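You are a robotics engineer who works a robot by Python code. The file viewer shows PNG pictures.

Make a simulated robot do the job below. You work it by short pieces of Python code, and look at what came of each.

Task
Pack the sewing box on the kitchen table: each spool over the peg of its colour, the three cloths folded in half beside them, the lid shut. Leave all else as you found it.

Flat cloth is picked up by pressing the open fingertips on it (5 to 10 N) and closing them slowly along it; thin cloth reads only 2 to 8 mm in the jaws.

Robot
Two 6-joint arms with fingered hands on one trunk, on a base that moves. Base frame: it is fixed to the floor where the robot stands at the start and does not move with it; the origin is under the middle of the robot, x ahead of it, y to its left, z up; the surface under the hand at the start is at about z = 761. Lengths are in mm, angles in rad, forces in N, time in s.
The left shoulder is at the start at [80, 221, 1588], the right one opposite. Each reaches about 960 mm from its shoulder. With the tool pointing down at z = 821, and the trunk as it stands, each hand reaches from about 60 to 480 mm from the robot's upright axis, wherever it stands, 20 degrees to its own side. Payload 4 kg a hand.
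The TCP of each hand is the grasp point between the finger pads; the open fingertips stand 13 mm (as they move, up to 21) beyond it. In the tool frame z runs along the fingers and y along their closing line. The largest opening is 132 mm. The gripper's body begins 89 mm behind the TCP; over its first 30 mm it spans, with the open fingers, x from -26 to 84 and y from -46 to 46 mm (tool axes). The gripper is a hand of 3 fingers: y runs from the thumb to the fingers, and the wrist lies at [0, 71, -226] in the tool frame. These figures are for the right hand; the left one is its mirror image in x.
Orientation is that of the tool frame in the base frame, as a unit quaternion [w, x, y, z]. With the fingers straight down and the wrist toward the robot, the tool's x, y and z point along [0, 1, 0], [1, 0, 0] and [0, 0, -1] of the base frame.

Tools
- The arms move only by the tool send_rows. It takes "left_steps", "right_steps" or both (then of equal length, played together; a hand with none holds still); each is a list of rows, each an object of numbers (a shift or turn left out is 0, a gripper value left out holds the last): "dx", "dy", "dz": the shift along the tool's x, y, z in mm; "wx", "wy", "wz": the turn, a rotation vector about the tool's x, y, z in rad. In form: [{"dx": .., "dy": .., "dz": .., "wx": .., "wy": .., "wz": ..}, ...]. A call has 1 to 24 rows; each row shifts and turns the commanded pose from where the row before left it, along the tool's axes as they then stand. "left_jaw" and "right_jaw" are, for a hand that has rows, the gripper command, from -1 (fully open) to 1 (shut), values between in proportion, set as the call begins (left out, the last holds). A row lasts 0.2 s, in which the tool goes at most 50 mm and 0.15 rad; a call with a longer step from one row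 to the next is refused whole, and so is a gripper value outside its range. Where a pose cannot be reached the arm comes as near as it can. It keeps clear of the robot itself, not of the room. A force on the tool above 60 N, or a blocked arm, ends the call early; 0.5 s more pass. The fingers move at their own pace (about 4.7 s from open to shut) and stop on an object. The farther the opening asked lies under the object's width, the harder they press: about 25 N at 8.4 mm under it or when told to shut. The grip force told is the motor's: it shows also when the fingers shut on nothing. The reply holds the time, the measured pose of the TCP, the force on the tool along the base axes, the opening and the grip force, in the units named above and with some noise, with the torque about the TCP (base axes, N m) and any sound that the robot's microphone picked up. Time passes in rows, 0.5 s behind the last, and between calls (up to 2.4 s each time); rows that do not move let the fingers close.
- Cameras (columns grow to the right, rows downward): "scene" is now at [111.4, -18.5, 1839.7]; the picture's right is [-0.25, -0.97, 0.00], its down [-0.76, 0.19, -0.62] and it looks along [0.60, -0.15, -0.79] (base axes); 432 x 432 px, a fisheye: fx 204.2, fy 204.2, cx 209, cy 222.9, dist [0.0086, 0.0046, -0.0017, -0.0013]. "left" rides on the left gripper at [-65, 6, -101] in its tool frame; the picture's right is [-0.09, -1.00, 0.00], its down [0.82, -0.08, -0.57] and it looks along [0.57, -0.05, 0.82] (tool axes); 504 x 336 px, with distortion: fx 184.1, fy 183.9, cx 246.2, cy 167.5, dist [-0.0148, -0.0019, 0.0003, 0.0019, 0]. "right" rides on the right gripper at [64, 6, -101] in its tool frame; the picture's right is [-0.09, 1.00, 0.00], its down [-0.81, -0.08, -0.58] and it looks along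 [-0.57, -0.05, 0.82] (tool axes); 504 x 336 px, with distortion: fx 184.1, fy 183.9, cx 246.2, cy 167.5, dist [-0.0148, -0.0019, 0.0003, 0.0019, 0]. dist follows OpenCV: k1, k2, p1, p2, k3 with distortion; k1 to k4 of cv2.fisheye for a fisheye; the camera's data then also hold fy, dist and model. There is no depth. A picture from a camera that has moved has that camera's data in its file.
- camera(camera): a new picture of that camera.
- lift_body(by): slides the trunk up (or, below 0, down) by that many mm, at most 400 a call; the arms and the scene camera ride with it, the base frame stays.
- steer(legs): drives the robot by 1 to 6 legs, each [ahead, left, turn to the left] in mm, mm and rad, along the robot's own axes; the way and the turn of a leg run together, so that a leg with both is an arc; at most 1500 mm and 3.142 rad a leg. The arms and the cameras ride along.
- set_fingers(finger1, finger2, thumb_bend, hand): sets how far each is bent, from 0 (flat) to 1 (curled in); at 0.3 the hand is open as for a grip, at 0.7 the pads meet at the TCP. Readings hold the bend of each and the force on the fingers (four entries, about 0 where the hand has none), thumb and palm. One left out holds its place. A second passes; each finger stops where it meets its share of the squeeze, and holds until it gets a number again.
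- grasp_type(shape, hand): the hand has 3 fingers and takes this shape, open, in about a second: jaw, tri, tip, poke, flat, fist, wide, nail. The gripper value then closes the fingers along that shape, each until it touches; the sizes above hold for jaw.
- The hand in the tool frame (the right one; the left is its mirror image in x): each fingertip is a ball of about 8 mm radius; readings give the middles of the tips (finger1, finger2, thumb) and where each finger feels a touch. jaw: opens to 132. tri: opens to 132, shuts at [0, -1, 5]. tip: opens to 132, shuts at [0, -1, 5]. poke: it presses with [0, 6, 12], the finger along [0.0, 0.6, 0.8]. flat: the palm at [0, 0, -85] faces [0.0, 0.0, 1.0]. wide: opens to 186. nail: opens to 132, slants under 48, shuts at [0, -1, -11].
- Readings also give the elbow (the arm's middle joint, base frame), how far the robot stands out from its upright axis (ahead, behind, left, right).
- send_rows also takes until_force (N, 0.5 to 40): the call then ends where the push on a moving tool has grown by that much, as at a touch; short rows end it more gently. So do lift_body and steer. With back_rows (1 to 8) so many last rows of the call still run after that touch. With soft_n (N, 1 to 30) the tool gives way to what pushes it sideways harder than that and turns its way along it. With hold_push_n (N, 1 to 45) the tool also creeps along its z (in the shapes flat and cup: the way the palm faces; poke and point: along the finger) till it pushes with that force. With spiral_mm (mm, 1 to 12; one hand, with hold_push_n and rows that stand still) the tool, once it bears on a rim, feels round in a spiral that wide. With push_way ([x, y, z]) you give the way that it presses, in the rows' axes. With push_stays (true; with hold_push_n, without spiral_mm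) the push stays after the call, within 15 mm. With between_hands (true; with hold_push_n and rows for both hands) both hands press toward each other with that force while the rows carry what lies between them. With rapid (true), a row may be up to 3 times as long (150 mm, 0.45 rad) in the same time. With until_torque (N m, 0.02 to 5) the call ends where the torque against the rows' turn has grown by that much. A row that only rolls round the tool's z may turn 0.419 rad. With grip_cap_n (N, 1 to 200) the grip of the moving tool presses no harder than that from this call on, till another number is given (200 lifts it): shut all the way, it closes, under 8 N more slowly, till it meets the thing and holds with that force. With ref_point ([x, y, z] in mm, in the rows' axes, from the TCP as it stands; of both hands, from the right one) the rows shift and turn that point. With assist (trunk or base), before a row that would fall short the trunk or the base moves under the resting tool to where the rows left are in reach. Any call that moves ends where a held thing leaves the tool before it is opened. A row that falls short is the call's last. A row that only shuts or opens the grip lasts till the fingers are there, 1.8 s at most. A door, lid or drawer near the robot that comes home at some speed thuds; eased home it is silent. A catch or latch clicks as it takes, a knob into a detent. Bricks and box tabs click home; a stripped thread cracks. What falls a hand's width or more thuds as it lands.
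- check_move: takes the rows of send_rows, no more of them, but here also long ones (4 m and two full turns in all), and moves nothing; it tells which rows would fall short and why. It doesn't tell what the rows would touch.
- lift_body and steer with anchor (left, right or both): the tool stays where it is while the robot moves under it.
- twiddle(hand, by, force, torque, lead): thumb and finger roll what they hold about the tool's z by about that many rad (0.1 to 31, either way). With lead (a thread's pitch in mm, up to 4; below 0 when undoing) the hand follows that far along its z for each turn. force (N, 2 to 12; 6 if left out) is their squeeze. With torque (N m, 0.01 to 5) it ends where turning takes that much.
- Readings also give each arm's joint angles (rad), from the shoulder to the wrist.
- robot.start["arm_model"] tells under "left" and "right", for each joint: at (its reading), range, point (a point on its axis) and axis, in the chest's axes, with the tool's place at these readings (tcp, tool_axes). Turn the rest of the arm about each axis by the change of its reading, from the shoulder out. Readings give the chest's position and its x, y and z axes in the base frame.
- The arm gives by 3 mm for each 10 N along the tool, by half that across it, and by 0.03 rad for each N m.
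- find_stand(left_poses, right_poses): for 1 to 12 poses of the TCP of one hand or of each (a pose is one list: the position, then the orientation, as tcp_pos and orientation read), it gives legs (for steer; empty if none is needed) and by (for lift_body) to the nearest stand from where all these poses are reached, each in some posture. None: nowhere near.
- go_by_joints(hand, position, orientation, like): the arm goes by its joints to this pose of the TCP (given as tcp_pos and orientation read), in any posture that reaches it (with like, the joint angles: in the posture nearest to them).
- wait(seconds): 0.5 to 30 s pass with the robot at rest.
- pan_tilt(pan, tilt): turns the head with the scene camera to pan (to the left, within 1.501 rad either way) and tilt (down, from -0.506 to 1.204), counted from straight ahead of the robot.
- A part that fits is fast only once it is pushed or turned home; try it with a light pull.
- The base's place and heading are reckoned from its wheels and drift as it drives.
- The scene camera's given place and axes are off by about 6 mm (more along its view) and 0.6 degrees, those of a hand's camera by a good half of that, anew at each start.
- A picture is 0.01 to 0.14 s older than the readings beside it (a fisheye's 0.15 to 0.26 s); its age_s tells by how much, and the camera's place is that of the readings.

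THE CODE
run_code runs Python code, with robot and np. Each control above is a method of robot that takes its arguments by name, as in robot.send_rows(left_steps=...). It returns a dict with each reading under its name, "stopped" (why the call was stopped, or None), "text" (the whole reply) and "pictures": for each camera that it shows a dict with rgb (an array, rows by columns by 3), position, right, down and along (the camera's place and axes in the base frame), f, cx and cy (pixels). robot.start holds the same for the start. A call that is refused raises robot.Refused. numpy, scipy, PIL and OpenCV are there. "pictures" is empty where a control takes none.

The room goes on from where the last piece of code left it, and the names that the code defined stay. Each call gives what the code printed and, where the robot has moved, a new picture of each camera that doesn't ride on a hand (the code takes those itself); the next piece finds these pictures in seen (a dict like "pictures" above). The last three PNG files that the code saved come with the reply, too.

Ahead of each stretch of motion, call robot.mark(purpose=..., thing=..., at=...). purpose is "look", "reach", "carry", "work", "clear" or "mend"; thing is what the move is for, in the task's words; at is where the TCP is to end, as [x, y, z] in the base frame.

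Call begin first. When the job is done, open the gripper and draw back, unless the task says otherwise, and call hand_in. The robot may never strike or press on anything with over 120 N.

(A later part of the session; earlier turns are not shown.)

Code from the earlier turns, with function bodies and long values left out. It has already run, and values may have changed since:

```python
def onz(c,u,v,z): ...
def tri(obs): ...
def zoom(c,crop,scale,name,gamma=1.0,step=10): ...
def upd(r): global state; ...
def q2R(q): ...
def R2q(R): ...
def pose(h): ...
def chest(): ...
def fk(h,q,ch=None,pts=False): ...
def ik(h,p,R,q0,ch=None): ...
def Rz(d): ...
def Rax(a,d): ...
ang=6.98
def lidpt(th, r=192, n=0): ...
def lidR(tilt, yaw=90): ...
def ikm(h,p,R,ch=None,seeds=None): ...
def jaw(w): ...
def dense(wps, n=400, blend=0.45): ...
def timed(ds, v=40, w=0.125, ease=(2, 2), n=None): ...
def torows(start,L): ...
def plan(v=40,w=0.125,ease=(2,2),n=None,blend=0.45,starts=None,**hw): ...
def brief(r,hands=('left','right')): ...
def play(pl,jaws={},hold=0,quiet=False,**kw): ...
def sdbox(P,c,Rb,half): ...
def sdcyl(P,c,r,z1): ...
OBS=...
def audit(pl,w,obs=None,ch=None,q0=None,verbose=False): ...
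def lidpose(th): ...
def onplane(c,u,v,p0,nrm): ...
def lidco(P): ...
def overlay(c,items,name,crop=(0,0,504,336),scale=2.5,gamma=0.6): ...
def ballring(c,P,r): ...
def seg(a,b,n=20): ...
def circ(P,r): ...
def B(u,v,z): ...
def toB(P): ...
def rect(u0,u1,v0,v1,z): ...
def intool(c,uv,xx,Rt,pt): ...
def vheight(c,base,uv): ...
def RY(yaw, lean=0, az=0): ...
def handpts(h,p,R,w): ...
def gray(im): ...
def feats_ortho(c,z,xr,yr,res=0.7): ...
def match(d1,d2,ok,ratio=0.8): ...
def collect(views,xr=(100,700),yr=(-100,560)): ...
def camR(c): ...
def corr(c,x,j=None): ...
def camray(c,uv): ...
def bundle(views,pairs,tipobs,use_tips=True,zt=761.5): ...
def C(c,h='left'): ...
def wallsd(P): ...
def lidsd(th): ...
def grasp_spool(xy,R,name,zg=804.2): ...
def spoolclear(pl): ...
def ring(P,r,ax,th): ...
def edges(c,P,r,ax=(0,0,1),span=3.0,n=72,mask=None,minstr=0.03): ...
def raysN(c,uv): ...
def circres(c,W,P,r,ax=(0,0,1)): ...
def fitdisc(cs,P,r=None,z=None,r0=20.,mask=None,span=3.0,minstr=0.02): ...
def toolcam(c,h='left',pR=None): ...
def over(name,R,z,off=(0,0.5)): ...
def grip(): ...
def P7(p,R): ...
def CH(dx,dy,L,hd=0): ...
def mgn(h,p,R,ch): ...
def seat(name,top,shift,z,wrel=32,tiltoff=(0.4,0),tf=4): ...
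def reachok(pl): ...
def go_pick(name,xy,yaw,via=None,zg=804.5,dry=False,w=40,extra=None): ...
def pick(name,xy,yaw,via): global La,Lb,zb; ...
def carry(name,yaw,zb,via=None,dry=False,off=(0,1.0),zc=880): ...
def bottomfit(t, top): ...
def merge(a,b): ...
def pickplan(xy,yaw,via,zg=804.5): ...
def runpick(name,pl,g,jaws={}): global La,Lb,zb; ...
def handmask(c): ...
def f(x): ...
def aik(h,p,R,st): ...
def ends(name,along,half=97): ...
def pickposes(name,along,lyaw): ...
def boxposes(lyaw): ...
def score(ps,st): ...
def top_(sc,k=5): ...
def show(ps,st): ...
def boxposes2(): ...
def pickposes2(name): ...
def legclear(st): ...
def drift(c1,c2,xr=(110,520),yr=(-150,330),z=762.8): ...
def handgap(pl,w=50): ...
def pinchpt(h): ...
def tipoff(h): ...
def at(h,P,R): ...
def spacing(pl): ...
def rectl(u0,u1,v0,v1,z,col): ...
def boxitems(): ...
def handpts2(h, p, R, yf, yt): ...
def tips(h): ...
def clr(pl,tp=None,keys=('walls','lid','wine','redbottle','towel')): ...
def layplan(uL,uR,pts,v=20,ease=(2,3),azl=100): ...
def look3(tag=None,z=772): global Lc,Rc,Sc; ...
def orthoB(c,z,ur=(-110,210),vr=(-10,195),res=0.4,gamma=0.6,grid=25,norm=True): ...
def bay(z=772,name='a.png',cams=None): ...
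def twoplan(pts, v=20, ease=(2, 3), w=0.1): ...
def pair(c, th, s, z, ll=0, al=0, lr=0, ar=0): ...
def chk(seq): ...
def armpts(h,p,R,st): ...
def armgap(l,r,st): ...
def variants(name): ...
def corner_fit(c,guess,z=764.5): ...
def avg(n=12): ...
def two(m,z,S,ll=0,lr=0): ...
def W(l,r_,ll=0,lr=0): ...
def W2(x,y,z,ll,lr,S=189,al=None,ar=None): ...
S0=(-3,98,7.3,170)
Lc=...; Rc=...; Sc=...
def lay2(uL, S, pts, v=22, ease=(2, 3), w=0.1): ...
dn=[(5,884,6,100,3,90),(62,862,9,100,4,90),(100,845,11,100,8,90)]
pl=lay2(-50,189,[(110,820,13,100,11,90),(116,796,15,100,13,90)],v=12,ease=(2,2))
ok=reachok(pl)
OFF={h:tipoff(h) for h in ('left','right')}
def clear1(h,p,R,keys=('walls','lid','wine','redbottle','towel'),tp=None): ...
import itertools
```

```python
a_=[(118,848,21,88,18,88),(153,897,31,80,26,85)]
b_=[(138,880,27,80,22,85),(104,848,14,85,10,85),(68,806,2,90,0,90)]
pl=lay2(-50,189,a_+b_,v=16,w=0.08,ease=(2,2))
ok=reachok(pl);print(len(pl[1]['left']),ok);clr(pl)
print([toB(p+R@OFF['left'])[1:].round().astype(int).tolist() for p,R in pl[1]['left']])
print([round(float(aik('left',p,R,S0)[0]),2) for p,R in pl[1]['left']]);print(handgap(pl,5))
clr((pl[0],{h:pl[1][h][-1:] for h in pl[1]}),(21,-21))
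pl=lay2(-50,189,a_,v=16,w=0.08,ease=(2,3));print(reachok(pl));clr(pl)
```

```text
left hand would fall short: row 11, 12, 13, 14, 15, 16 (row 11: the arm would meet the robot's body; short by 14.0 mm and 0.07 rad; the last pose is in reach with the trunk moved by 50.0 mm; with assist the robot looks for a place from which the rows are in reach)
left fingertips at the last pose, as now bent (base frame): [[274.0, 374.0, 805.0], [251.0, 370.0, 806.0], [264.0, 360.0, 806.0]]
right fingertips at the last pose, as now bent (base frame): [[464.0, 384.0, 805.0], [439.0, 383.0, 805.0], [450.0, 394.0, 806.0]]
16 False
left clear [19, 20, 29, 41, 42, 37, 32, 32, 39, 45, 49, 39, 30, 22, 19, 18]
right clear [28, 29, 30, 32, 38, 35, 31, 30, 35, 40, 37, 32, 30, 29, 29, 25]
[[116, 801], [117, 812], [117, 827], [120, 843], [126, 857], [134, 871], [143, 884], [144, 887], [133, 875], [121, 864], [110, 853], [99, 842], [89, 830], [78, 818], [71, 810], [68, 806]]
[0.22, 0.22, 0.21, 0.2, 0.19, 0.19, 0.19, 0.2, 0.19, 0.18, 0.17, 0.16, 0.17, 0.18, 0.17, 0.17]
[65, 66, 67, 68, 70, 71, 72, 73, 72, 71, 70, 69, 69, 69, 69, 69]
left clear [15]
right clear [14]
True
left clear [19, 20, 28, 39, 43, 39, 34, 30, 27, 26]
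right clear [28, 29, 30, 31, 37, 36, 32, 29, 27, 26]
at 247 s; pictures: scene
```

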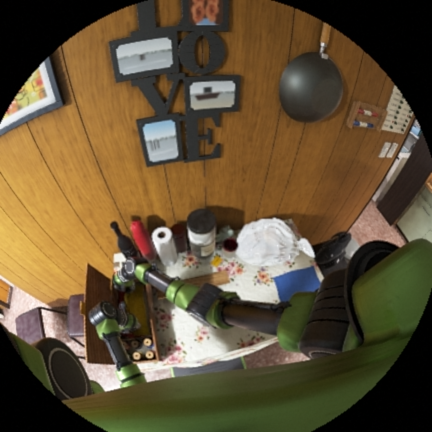

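```python
b_=[(138,880,27,88,22,85),(104,848,15,102,10,85),(68,806,5,125,0,90)]
pl=lay2(-50,189,a_+b_,v=16,w=0.08,ease=(2,2))
ok=reachok(pl);print(len(pl[1]['left']),ok);clr(pl)
clr((pl[0],{h:pl[1][h][-1:] for h in pl[1]}),(21,-21))
```

```text
16 True
left clear [19, 20, 29, 41, 42, 37, 32, 32, 39, 46, 50, 40, 30, 23, 19, 18]
right clear [28, 29, 30, 32, 38, 35, 31, 30, 35, 40, 37, 32, 30, 29, 29, 25]
left clear [13]
right clear [14]
at 247 s; pictures: scene
```

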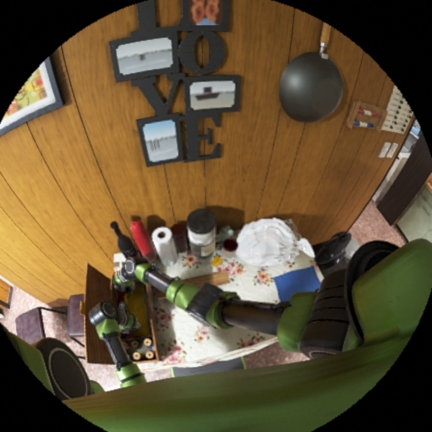

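```python
a_=[(114,852,20,90,17,88),(153,899,31,80,26,85)]
pl=lay2(-50,189,a_,v=16,w=0.08,ease=(2,3));ok=reachok(pl);print(ok)
if ok:
    robot.mark(purpose='mend',thing='yellow cloth',at=[float(x) for x in B(-50,68,808)])
    r=play(pl);look3();print(toB(pinchpt('left')),toB(pinchpt('right')))
```

```text
True
t 249.7 stopped: None
  left p [252.8, 450.6, 903.3] F [-0.7, 0.6, 0.0] T [-0.04, -0.19, -0.08] w 0.0 grip 25.0 ff [0.0, 0.0, 0.1, 0.0, 0.0, 0.0] q [0.229, -0.476, 0.0, 2.351, 0.187, -1.829, 1.361]
  right p [440.4, 471.6, 902.5] F [-0.8, 0.2, -0.2] T [0.0, -0.13, -0.11] w 0.0 grip 24.8 ff [0.0, 0.0, 0.0, 0.0, 0.0, 0.0] q [-0.757, 0.466, 0.0, 1.141, 0.986, -0.89, 1.955]
  TEXT: ["left joints allow a turn about the tool's z of: [0.175, 0.0]", "right joints allow a turn about the tool's z of: [0.524, -5.411]"]
  err left [ 0.08  0.2  -0.37] [-0.08  0.35  0.13]
  err right [-0.32 -0.57 -0.5 ] [0.13 0.2  0.13]
[-49.77 153.19 898.64] [138.58 152.48 898.5 ]
at 250 s; pictures: scene, a.png, b.png, c.png
```

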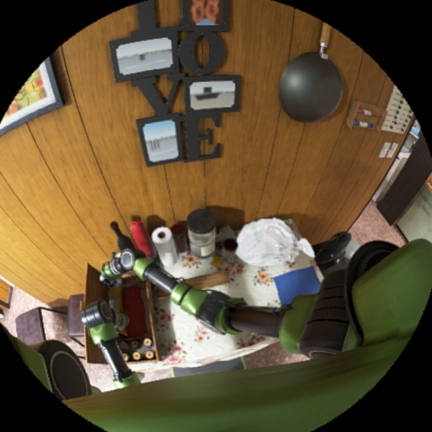

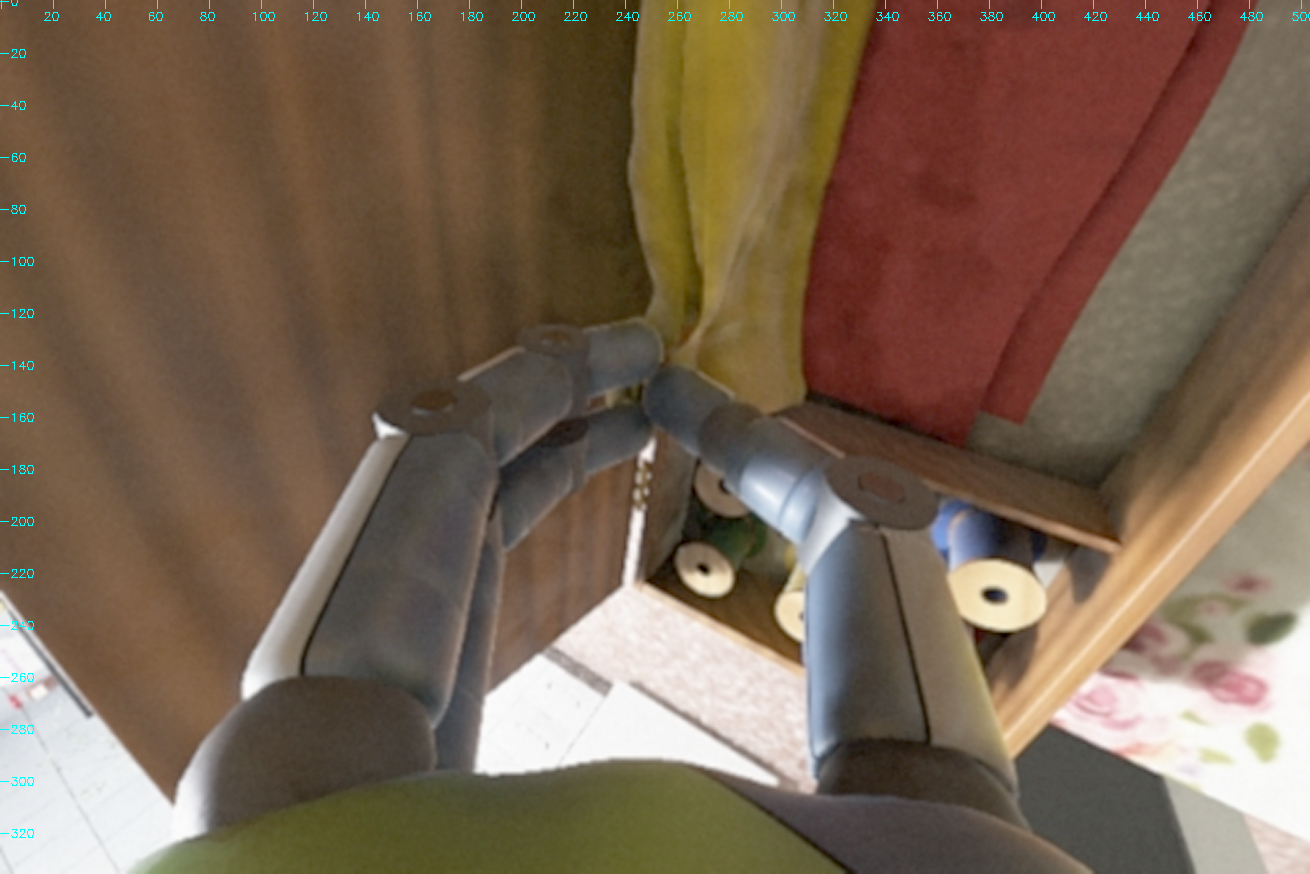

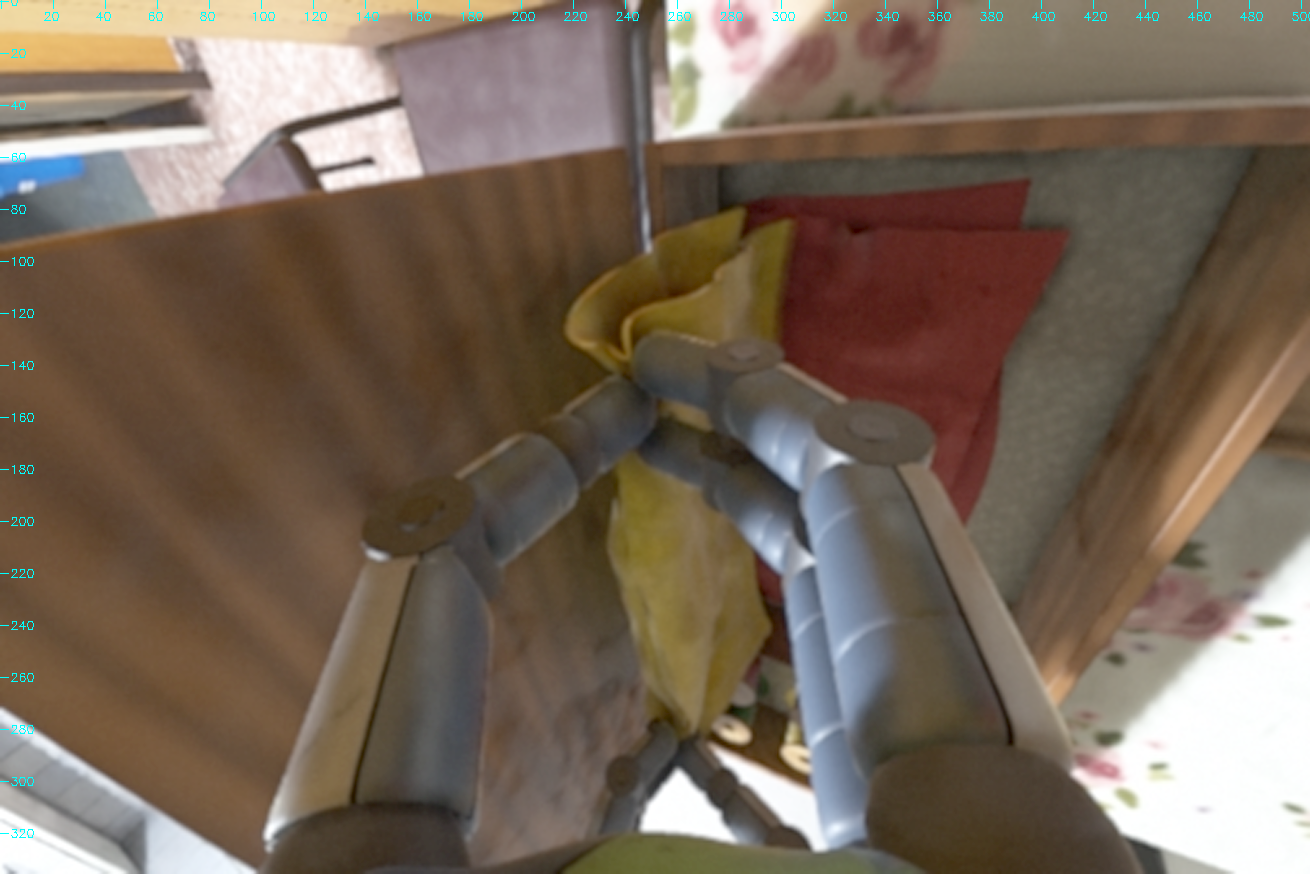

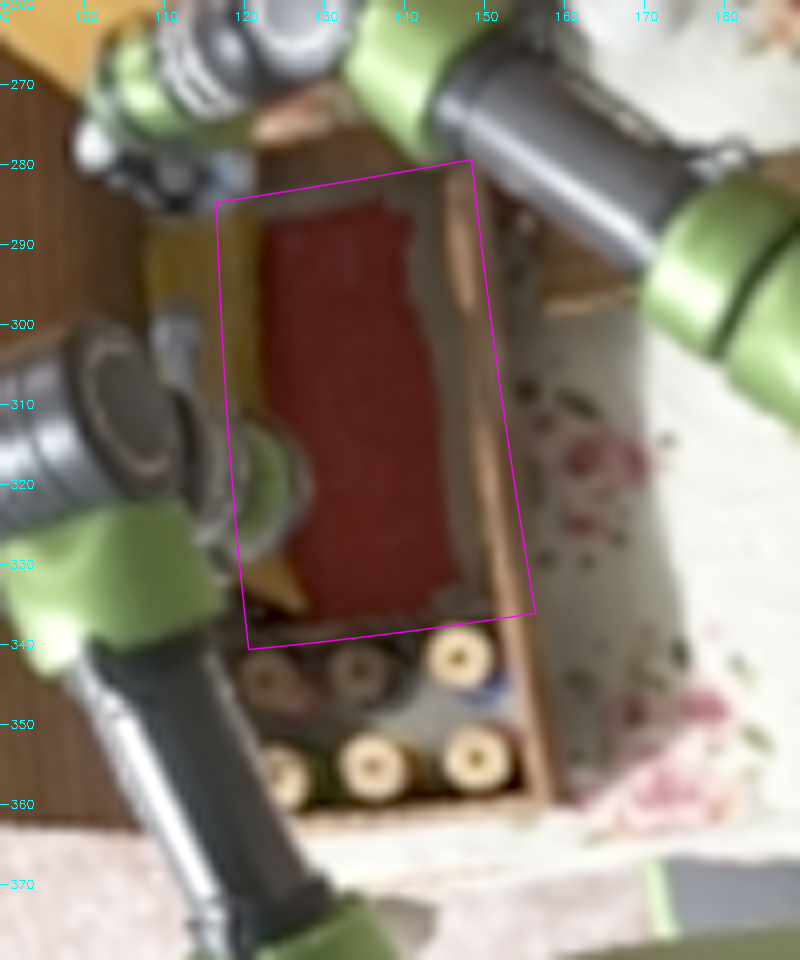

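```python
P,e=tri([(Lc,309.5,155),(Rc,295,242),(Sc,127.5,335.5)]);print(toB(P),e)
P,e=tri([(Lc,309.5,155),(Rc,295,242)]);print(toB(P),e)
for uv in ((305,84),(286,80)): print([toB(onz(Rc,*uv,z)).round() for z in (785,795,805,815)])
print([toB(onz(Lc,335,0,z)).round() for z in (785,795,805,815)],[toB(onz(Sc,122.5,305,z)).round() for z in (785,795,805,815)])
print([toB(onz(Sc,122,288,z)).round() for z in (785,795,805,815)])
```

```text
[-77.16 128.85 798.9 ] [array([-1. , -3.2]), array([0.7, 1.5]), array([0.2, 0.4])]
[-83.51 129.38 791.83] [array([-1.5, -0.4]), array([1.1, 0.3])]
[array([165., 140., 785.]), array([167., 138., 795.]), array([169., 136., 805.]), array([170., 134., 815.])]
[array([169., 159., 785.]), array([171., 157., 795.]), array([172., 154., 805.]), array([174., 151., 815.])]
[array([ 59., 146., 785.]), array([ 56., 144., 795.]), array([ 54., 142., 805.]), array([ 51., 140., 815.])] [array([ 73., 145., 785.]), array([ 69., 141., 795.]), array([ 66., 137., 805.]), array([ 62., 134., 815.])]
[array([159., 142., 785.]), array([154., 138., 795.]), array([150., 135., 805.]), array([146., 131., 815.])]
at 250 s; pictures: none, as the robot has not moved
```

```python
b_=[(166,886,33,82,28,85),(135,876,26,88,22,85),(100,850,14,102,9,85),(72,822,6,120,2,90),(64,806,4,130,0,90)]
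pl=lay2(-50,189,b_,v=13,w=0.07,ease=(2,2))
ok=reachok(pl);print(len(pl[1]['left']),ok);clr(pl)
print([toB(p+R@OFF['left'])[1:].round().astype(int).tolist() for p,R in pl[1]['left']])
clr((pl[0],{h:pl[1][h][-1:] for h in pl[1]}),(21,-21))
```

```text
14 True
left clear [23, 17, 22, 31, 40, 47, 51, 48, 41, 34, 28, 22, 19, 18]
right clear [24, 18, 22, 30, 36, 41, 40, 36, 32, 30, 30, 29, 24, 21]
[[156, 896], [161, 890], [154, 882], [143, 878], [132, 873], [122, 866], [112, 859], [103, 851], [94, 843], [85, 835], [77, 826], [69, 817], [66, 810], [64, 806]]
left clear [10]
right clear [11]
at 250 s; pictures: scene
```

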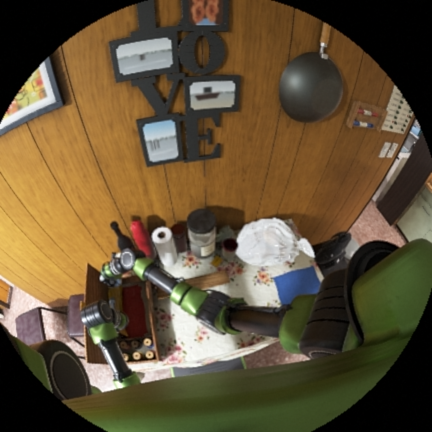

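```python
st,T=pl
r=play((st,{h:T[h][:7] for h in T}));look3();print(toB(pinchpt('left')),toB(pinchpt('right')))
```

```text
t 252.1 stopped: None
  left p [258.2, 411.4, 863.7] F [-0.2, 0.3, 1.0] T [-0.04, -0.1, -0.02] w 0.0 grip 25.0 ff [0.0, 0.0, 0.1, 0.0, 0.0, 0.1] q [0.25, -0.408, 0.0, 2.213, 0.386, -1.899, 1.429]
  right p [445.9, 432.7, 863.8] F [-0.9, 1.5, -0.6] T [-0.19, -0.1, -0.04] w 0.0 grip 25.3 ff [0.1, 0.0, 0.1, 0.1, 0.0, 0.1] q [-0.756, 0.478, 0.0, 1.101, 0.766, -0.972, 2.08]
  TEXT: ["left joints allow a turn about the tool's z of: [0.175, -0.175]", "right joints allow a turn about the tool's z of: [0.524, -1.396]"]
  err left [0.12 0.51 0.25] [ 0.13 -0.31 -0.3 ]
  err right [0.25 0.21 0.75] [ 0.26  0.05 -0.16]
[-49.66 112.63 859.19] [139.25 112.33 859.7 ]
at 252 s; pictures: scene, a.png, b.png, c.png
```

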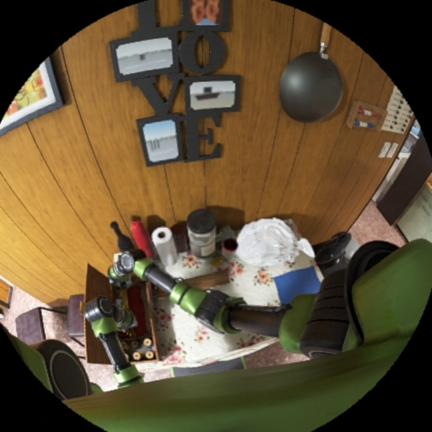

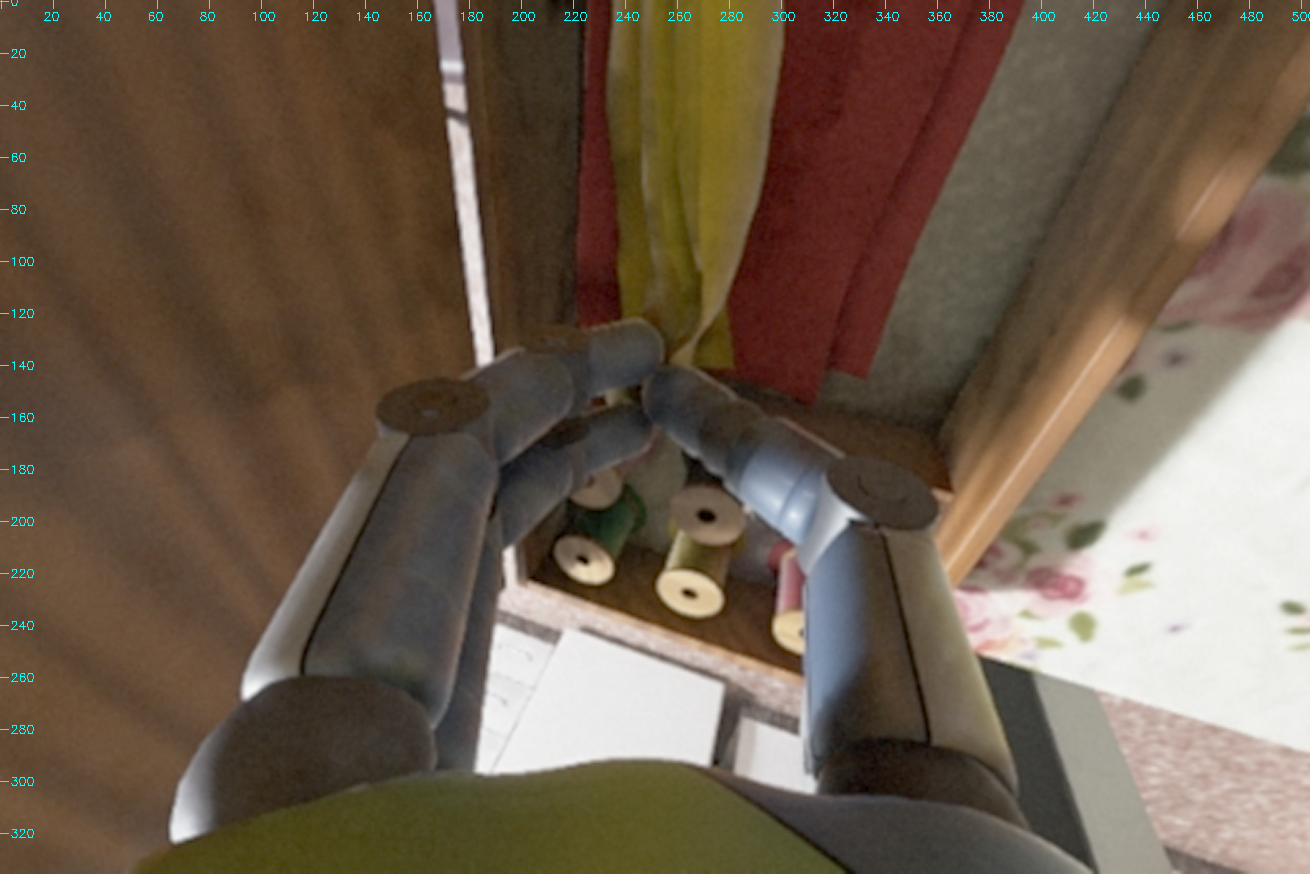

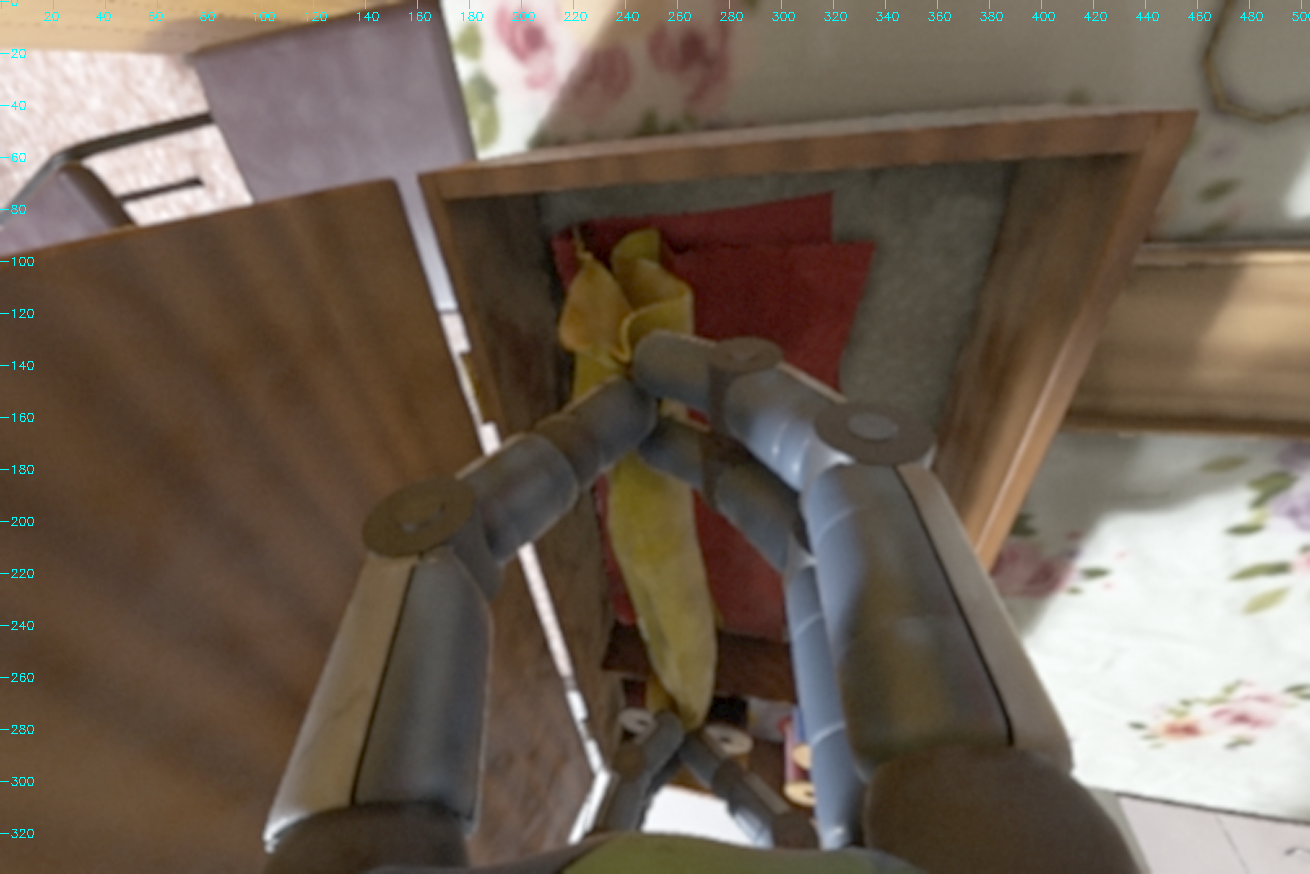

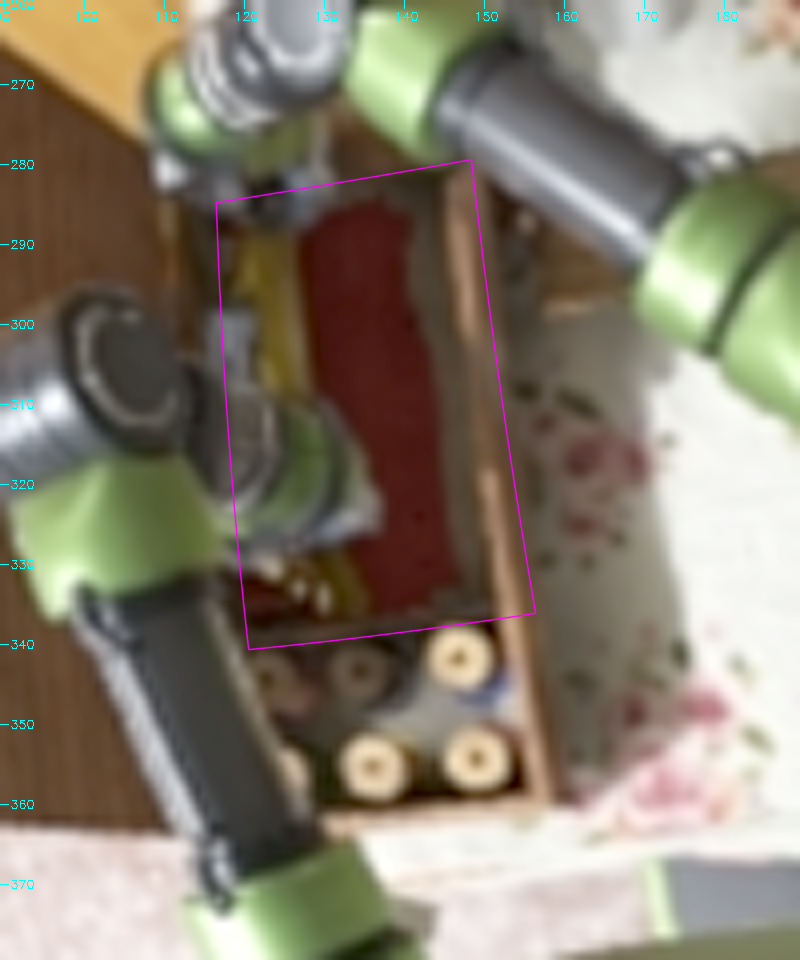

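```python
print(toB(onz(Lc,282,141,776)).round(),toB(onz(Rc,252,87,777)).round(),toB(onz(Rc,222,87,782)).round())
b1=[(128,893,25,86,22,85),(166,896,39,78,36,85),(168,871,40,78,38,85)]
b2=[(125,870,25,90,21,85),(88,868,11,104,6,85)]
b3=[(66,832,5,122,1,90),(61,811,4,130,0,90)]
pl=lay2(-50,189,b1+[b1[-1]]+b2+b3,v=14,w=0.08,ease=(2,2))
ok=reachok(pl);print(len(pl[1]['left']),ok);clr(pl)
print([toB(p+R@OFF['left'])[1:].round().astype(int).tolist() for p,R in pl[1]['left']])
clr((pl[0],{h:pl[1][h][-1:] for h in pl[1]}),(21,-21))
```

```text
[-78.  98. 776.] [168. 125. 777.] [170. 153. 782.]
21 True
left clear [51, 50, 49, 42, 33, 22, 11, 8, 14, 25, 35, 44, 53, 59, 62, 55, 45, 35, 26, 21, 18]
right clear [42, 45, 45, 42, 35, 24, 14, 10, 16, 27, 36, 42, 46, 46, 45, 40, 34, 31, 30, 23, 20]
[[114, 863], [118, 871], [124, 883], [134, 892], [145, 894], [156, 895], [166, 888], [168, 875], [160, 871], [149, 871], [138, 870], [127, 870], [116, 869], [105, 869], [94, 867], [83, 859], [76, 848], [69, 836], [64, 824], [62, 815], [61, 811]]
left clear [10]
right clear [11]
at 252 s; pictures: scene
```

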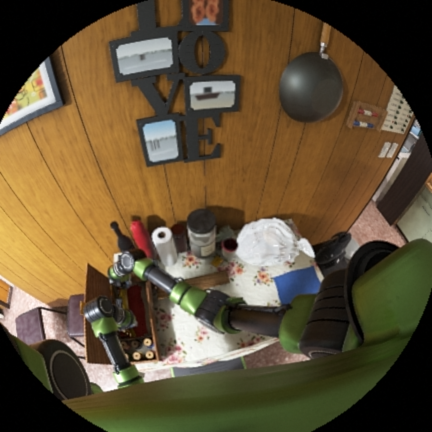

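```python
b1=[(126,898,25,86,22,85),(166,899,39,78,36,85),(167,873,40,78,38,85)]
pl=lay2(-50,189,b1,v=14,w=0.08,ease=(2,2));ok=reachok(pl);print(ok);clr(pl)
if ok:
    r=play(pl);look3();print(toB(pinchpt('left')),toB(pinchpt('right')))
```

```text
True
left clear [51, 51, 51, 47, 39, 29, 18, 11, 9, 8]
right clear [42, 46, 47, 46, 41, 31, 20, 13, 11, 10]
t 255.3 stopped: None
  left p [250.4, 462.7, 877.6] F [-0.9, 0.6, 0.2] T [-0.01, -0.23, -0.13] w 0.0 grip 25.0 ff [0.1, 0.0, 0.1, 0.0, 0.0, 0.0] q [0.133, -0.541, 0.0, 2.278, 0.037, -1.609, 1.388]
  right p [439.2, 485.1, 877.1] F [-1.6, 0.8, -0.4] T [-0.04, -0.2, -0.22] w 0.0 grip 25.9 ff [0.1, 0.0, 0.0, 0.0, 0.1, 0.0] q [-0.738, 0.45, 0.0, 0.983, 1.405, -0.791, 1.532]
  TEXT: ["left joints allow a turn about the tool's z of: [0.524, -1.222]", "right joints allow a turn about the tool's z of: [0.524, -5.236]"]
  err left [-0.47 -0.87 -0.03] [-0.13  0.25 -0.18]
  err right [ 0.16 -0.16  0.38] [-0.16 -0.07  0.03]
[-50.44 166.17 872.98] [139.17 167.43 873.48]
at 255 s; pictures: scene, a.png, b.png, c.png
```

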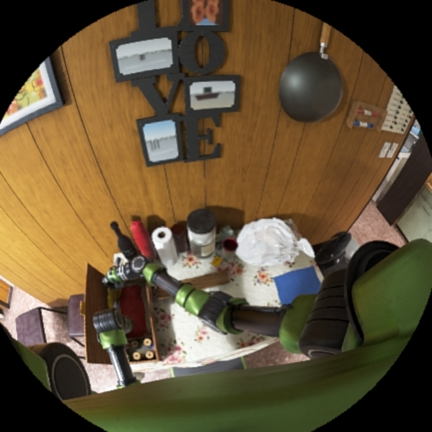

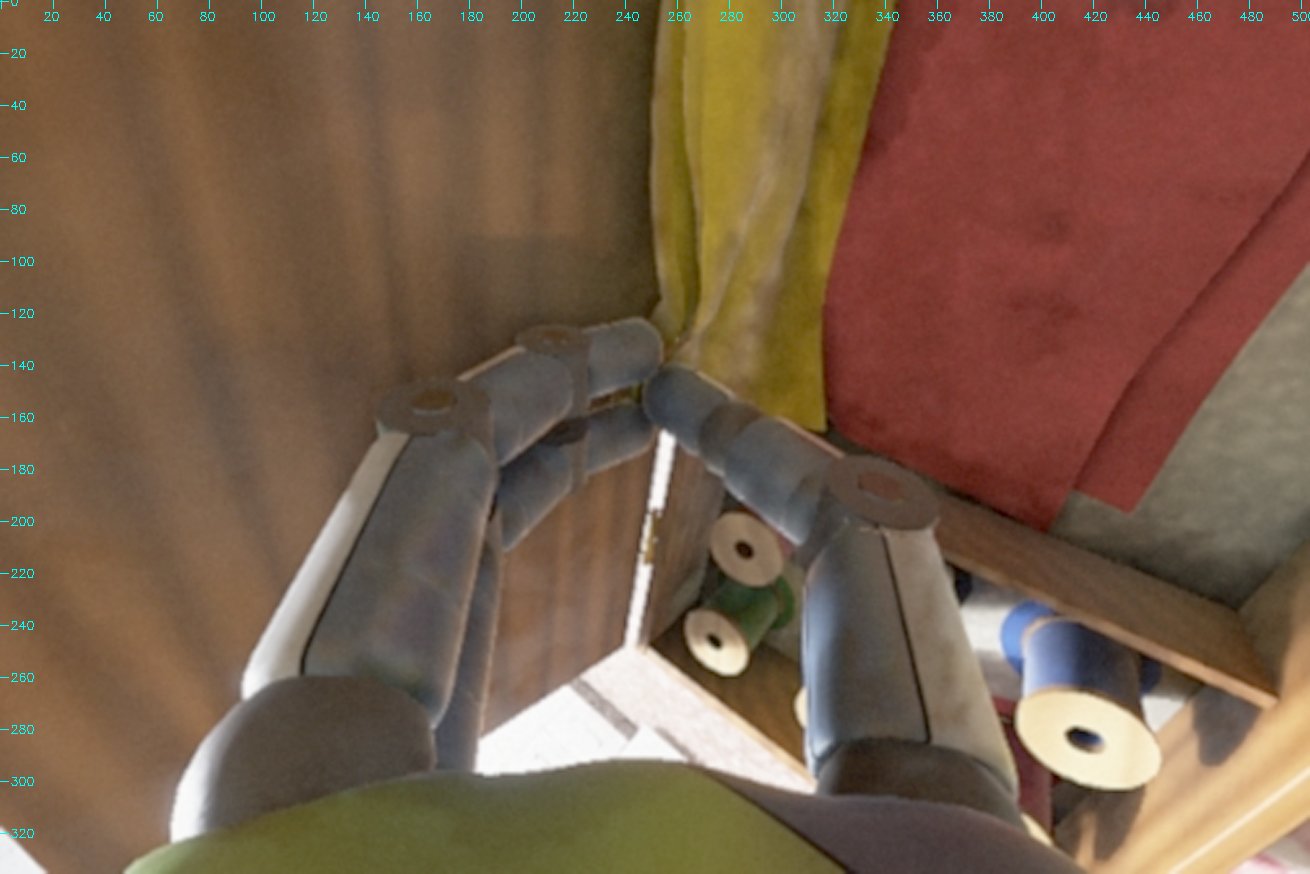

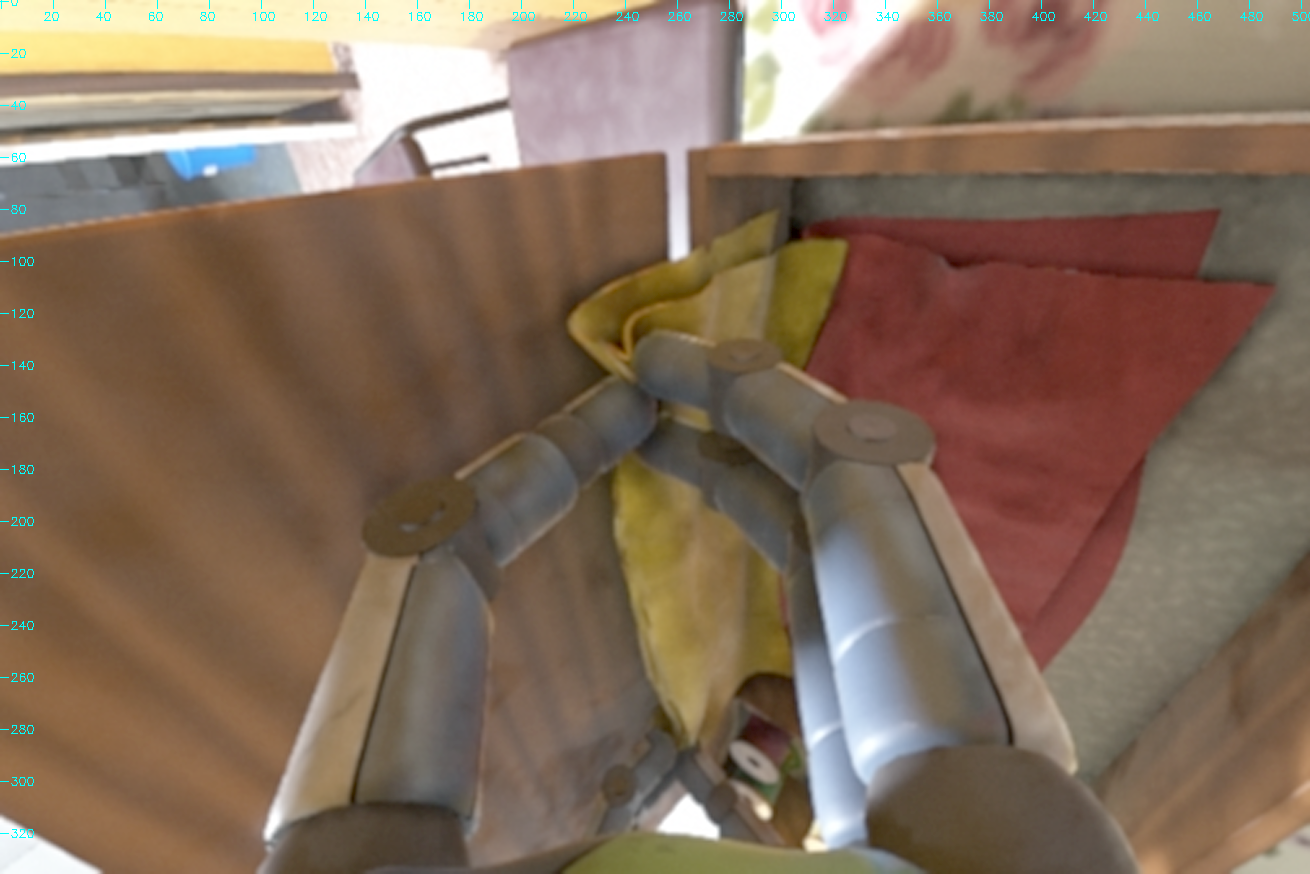

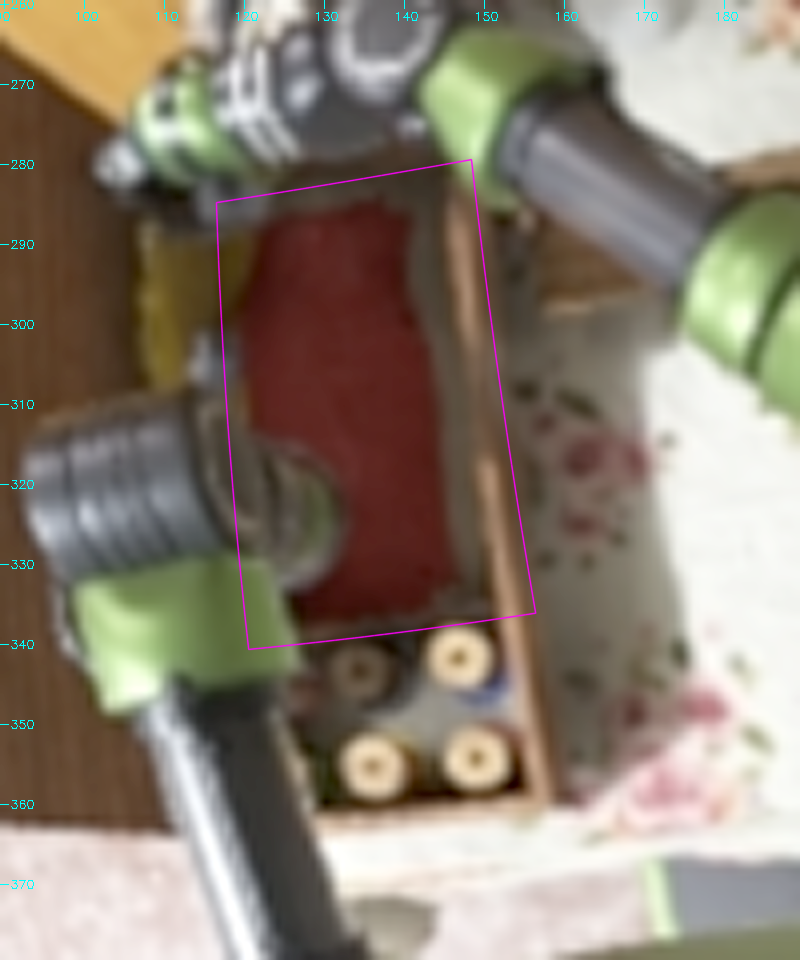

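```python
print(toB(onz(Lc,317,165,778)).round(),toB(onz(Lc,345,0,780)).round(),toB(onz(Rc,325,92,780)).round(),toB(onz(Rc,298,81,790)).round())
b2=[(125,871,25,90,21,85),(86,868,10,105,5,85)]
pl=lay2(-50,189,b2,v=14,w=0.08,ease=(2,2));ok=reachok(pl);print(ok)
if ok:
    r=play(pl);look3();print(toB(pinchpt('left')),toB(pinchpt('right')))
```

```text
[-80. 142. 778.] [ 59. 161. 780.] [165. 151. 780.] [175. 172. 790.]
True
t 257.8 stopped: None
  left p [262.1, 386.5, 872.4] F [-0.1, 0.5, 0.1] T [-0.06, -0.06, -0.01] w 0.0 grip 24.5 ff [0.1, 0.0, 0.0, 0.0, 0.1, 0.0] q [0.279, -0.384, 0.0, 2.215, 0.539, -1.967, 1.487]
  right p [448.4, 407.5, 872.2] F [-0.9, 0.3, -0.6] T [-0.05, -0.1, -0.03] w 0.0 grip 24.8 ff [0.0, 0.0, 0.1, 0.0, 0.1, 0.1] q [-0.761, 0.492, 0.0, 1.148, 0.604, -1.11, 2.204]
  TEXT: ["left joints allow a turn about the tool's z of: [0.0, -0.175]", "right joints allow a turn about the tool's z of: [0.524, -1.396]"]
  err left [0.85 0.9  0.14] [ 0.17 -0.09  0.37]
  err right [-0.41  0.34  0.13] [0.16 0.02 0.14]
[-48.88  86.8  868.13] [138.67  86.97 867.88]
at 258 s; pictures: scene, a.png, b.png, c.png
```

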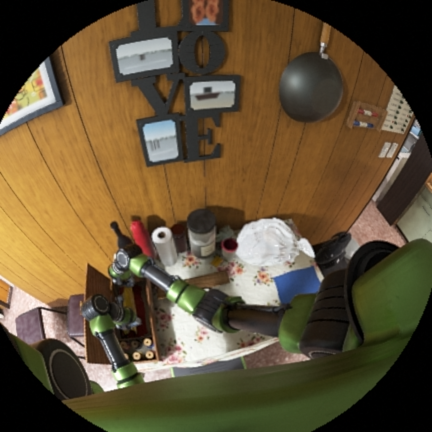

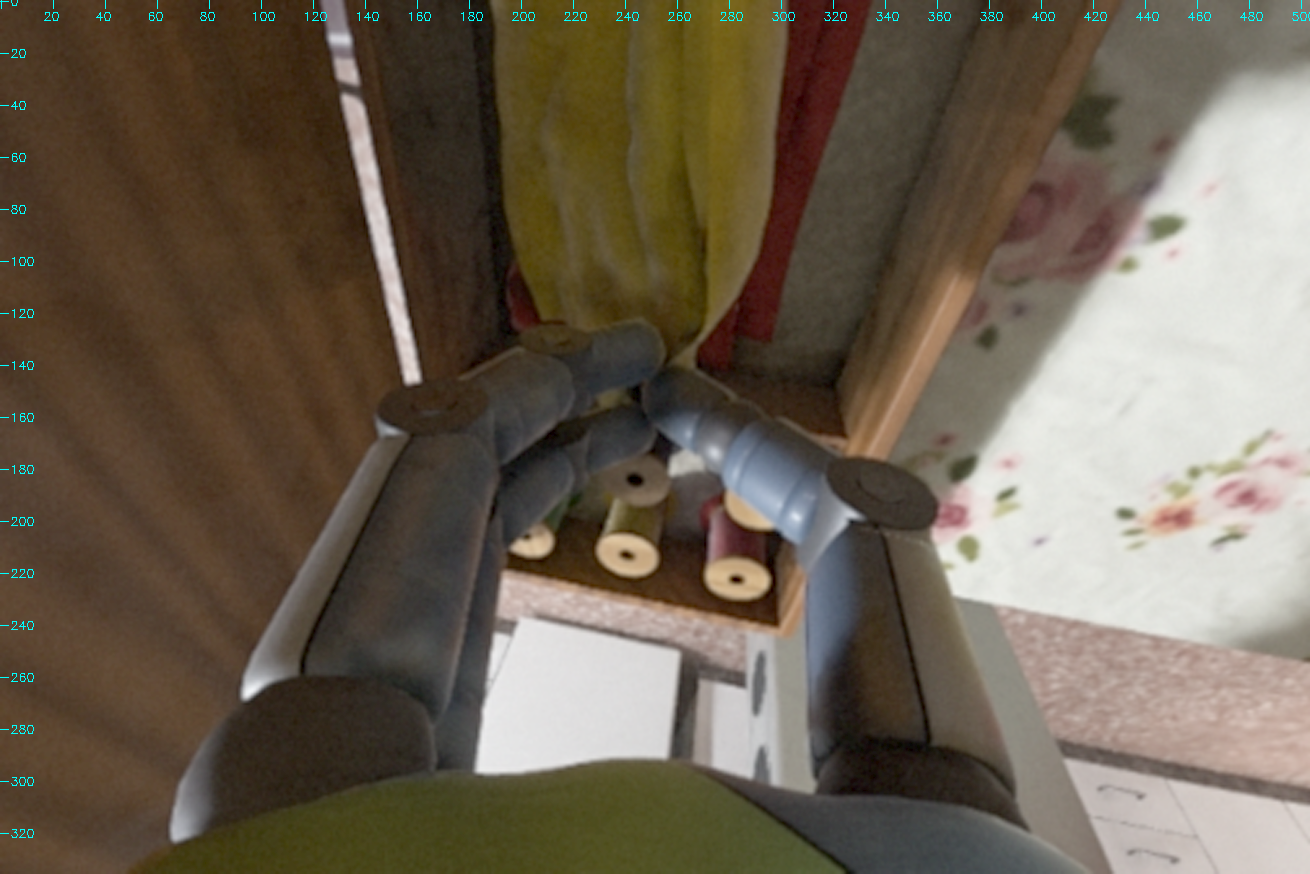

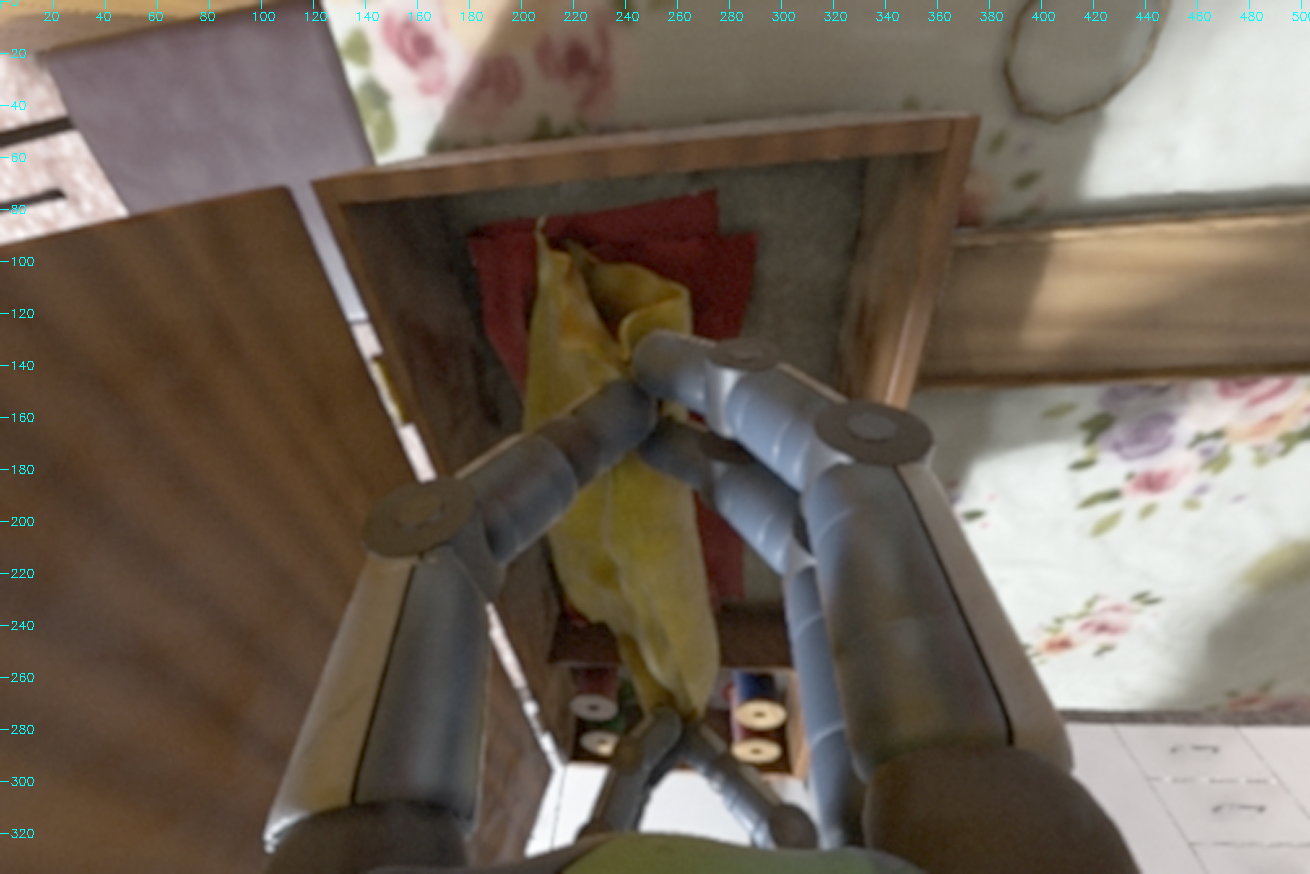

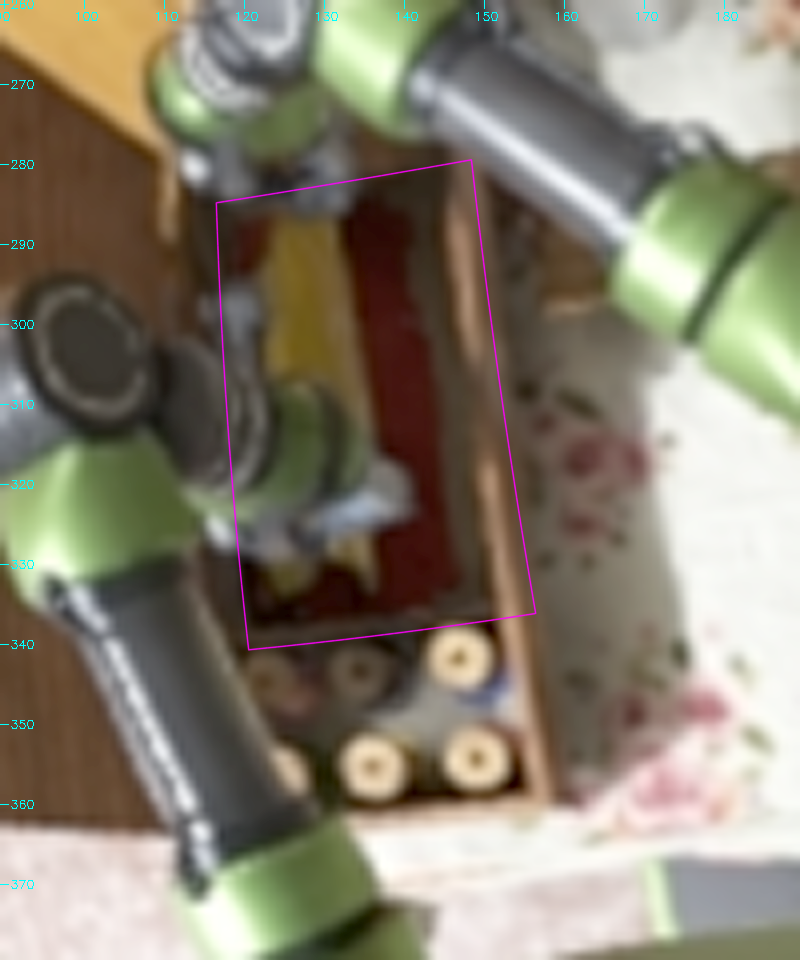

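```python
b3=[(68,838,5,122,1,90),(61,811,4,130,0,90)]
pl=lay2(-50,189,b3,v=12,w=0.08,ease=(2,2));ok=reachok(pl);print(ok);clr(pl)
if ok:
    r=play(pl);look3();bay(778,'c.png');print(toB(pinchpt('left')),toB(pinchpt('right')))
```

```text
True
left clear [61, 55, 47, 39, 31, 24, 20, 18]
right clear [44, 40, 35, 32, 30, 28, 23, 20]
t 259.9 stopped: None
  left p [263.9, 361.0, 815.0] F [0.0, 0.1, 0.6] T [0.02, -0.05, 0.03] w 0.0 grip 25.0 ff [0.0, 0.0, 0.1, 0.1, 0.0, 0.1] q [0.286, -0.394, 0.0, 2.04, 0.625, -1.836, 1.405]
  right p [452.0, 382.0, 815.2] F [-0.6, 0.0, 0.4] T [-0.04, -0.06, 0.0] w 0.0 grip 24.9 ff [0.0, 0.1, 0.1, 0.1, 0.1, 0.1] q [-0.749, 0.503, 0.0, 0.984, 0.576, -1.042, 2.143]
  TEXT: ["left joints allow a turn about the tool's z of: [0.175, 0.0]", "right joints allow a turn about the tool's z of: [0.524, -0.873]"]
  err left [-0.32 -0.25 -0.01] [ 0.2  -0.1  -0.11]
  err right [ 0.17 -0.7   0.2 ] [ 0.22  0.13 -0.21]
[-50.2   60.8  810.98] [139.1   60.85 810.9 ]
at 260 s; pictures: scene, a.png, b.png, c.png
```

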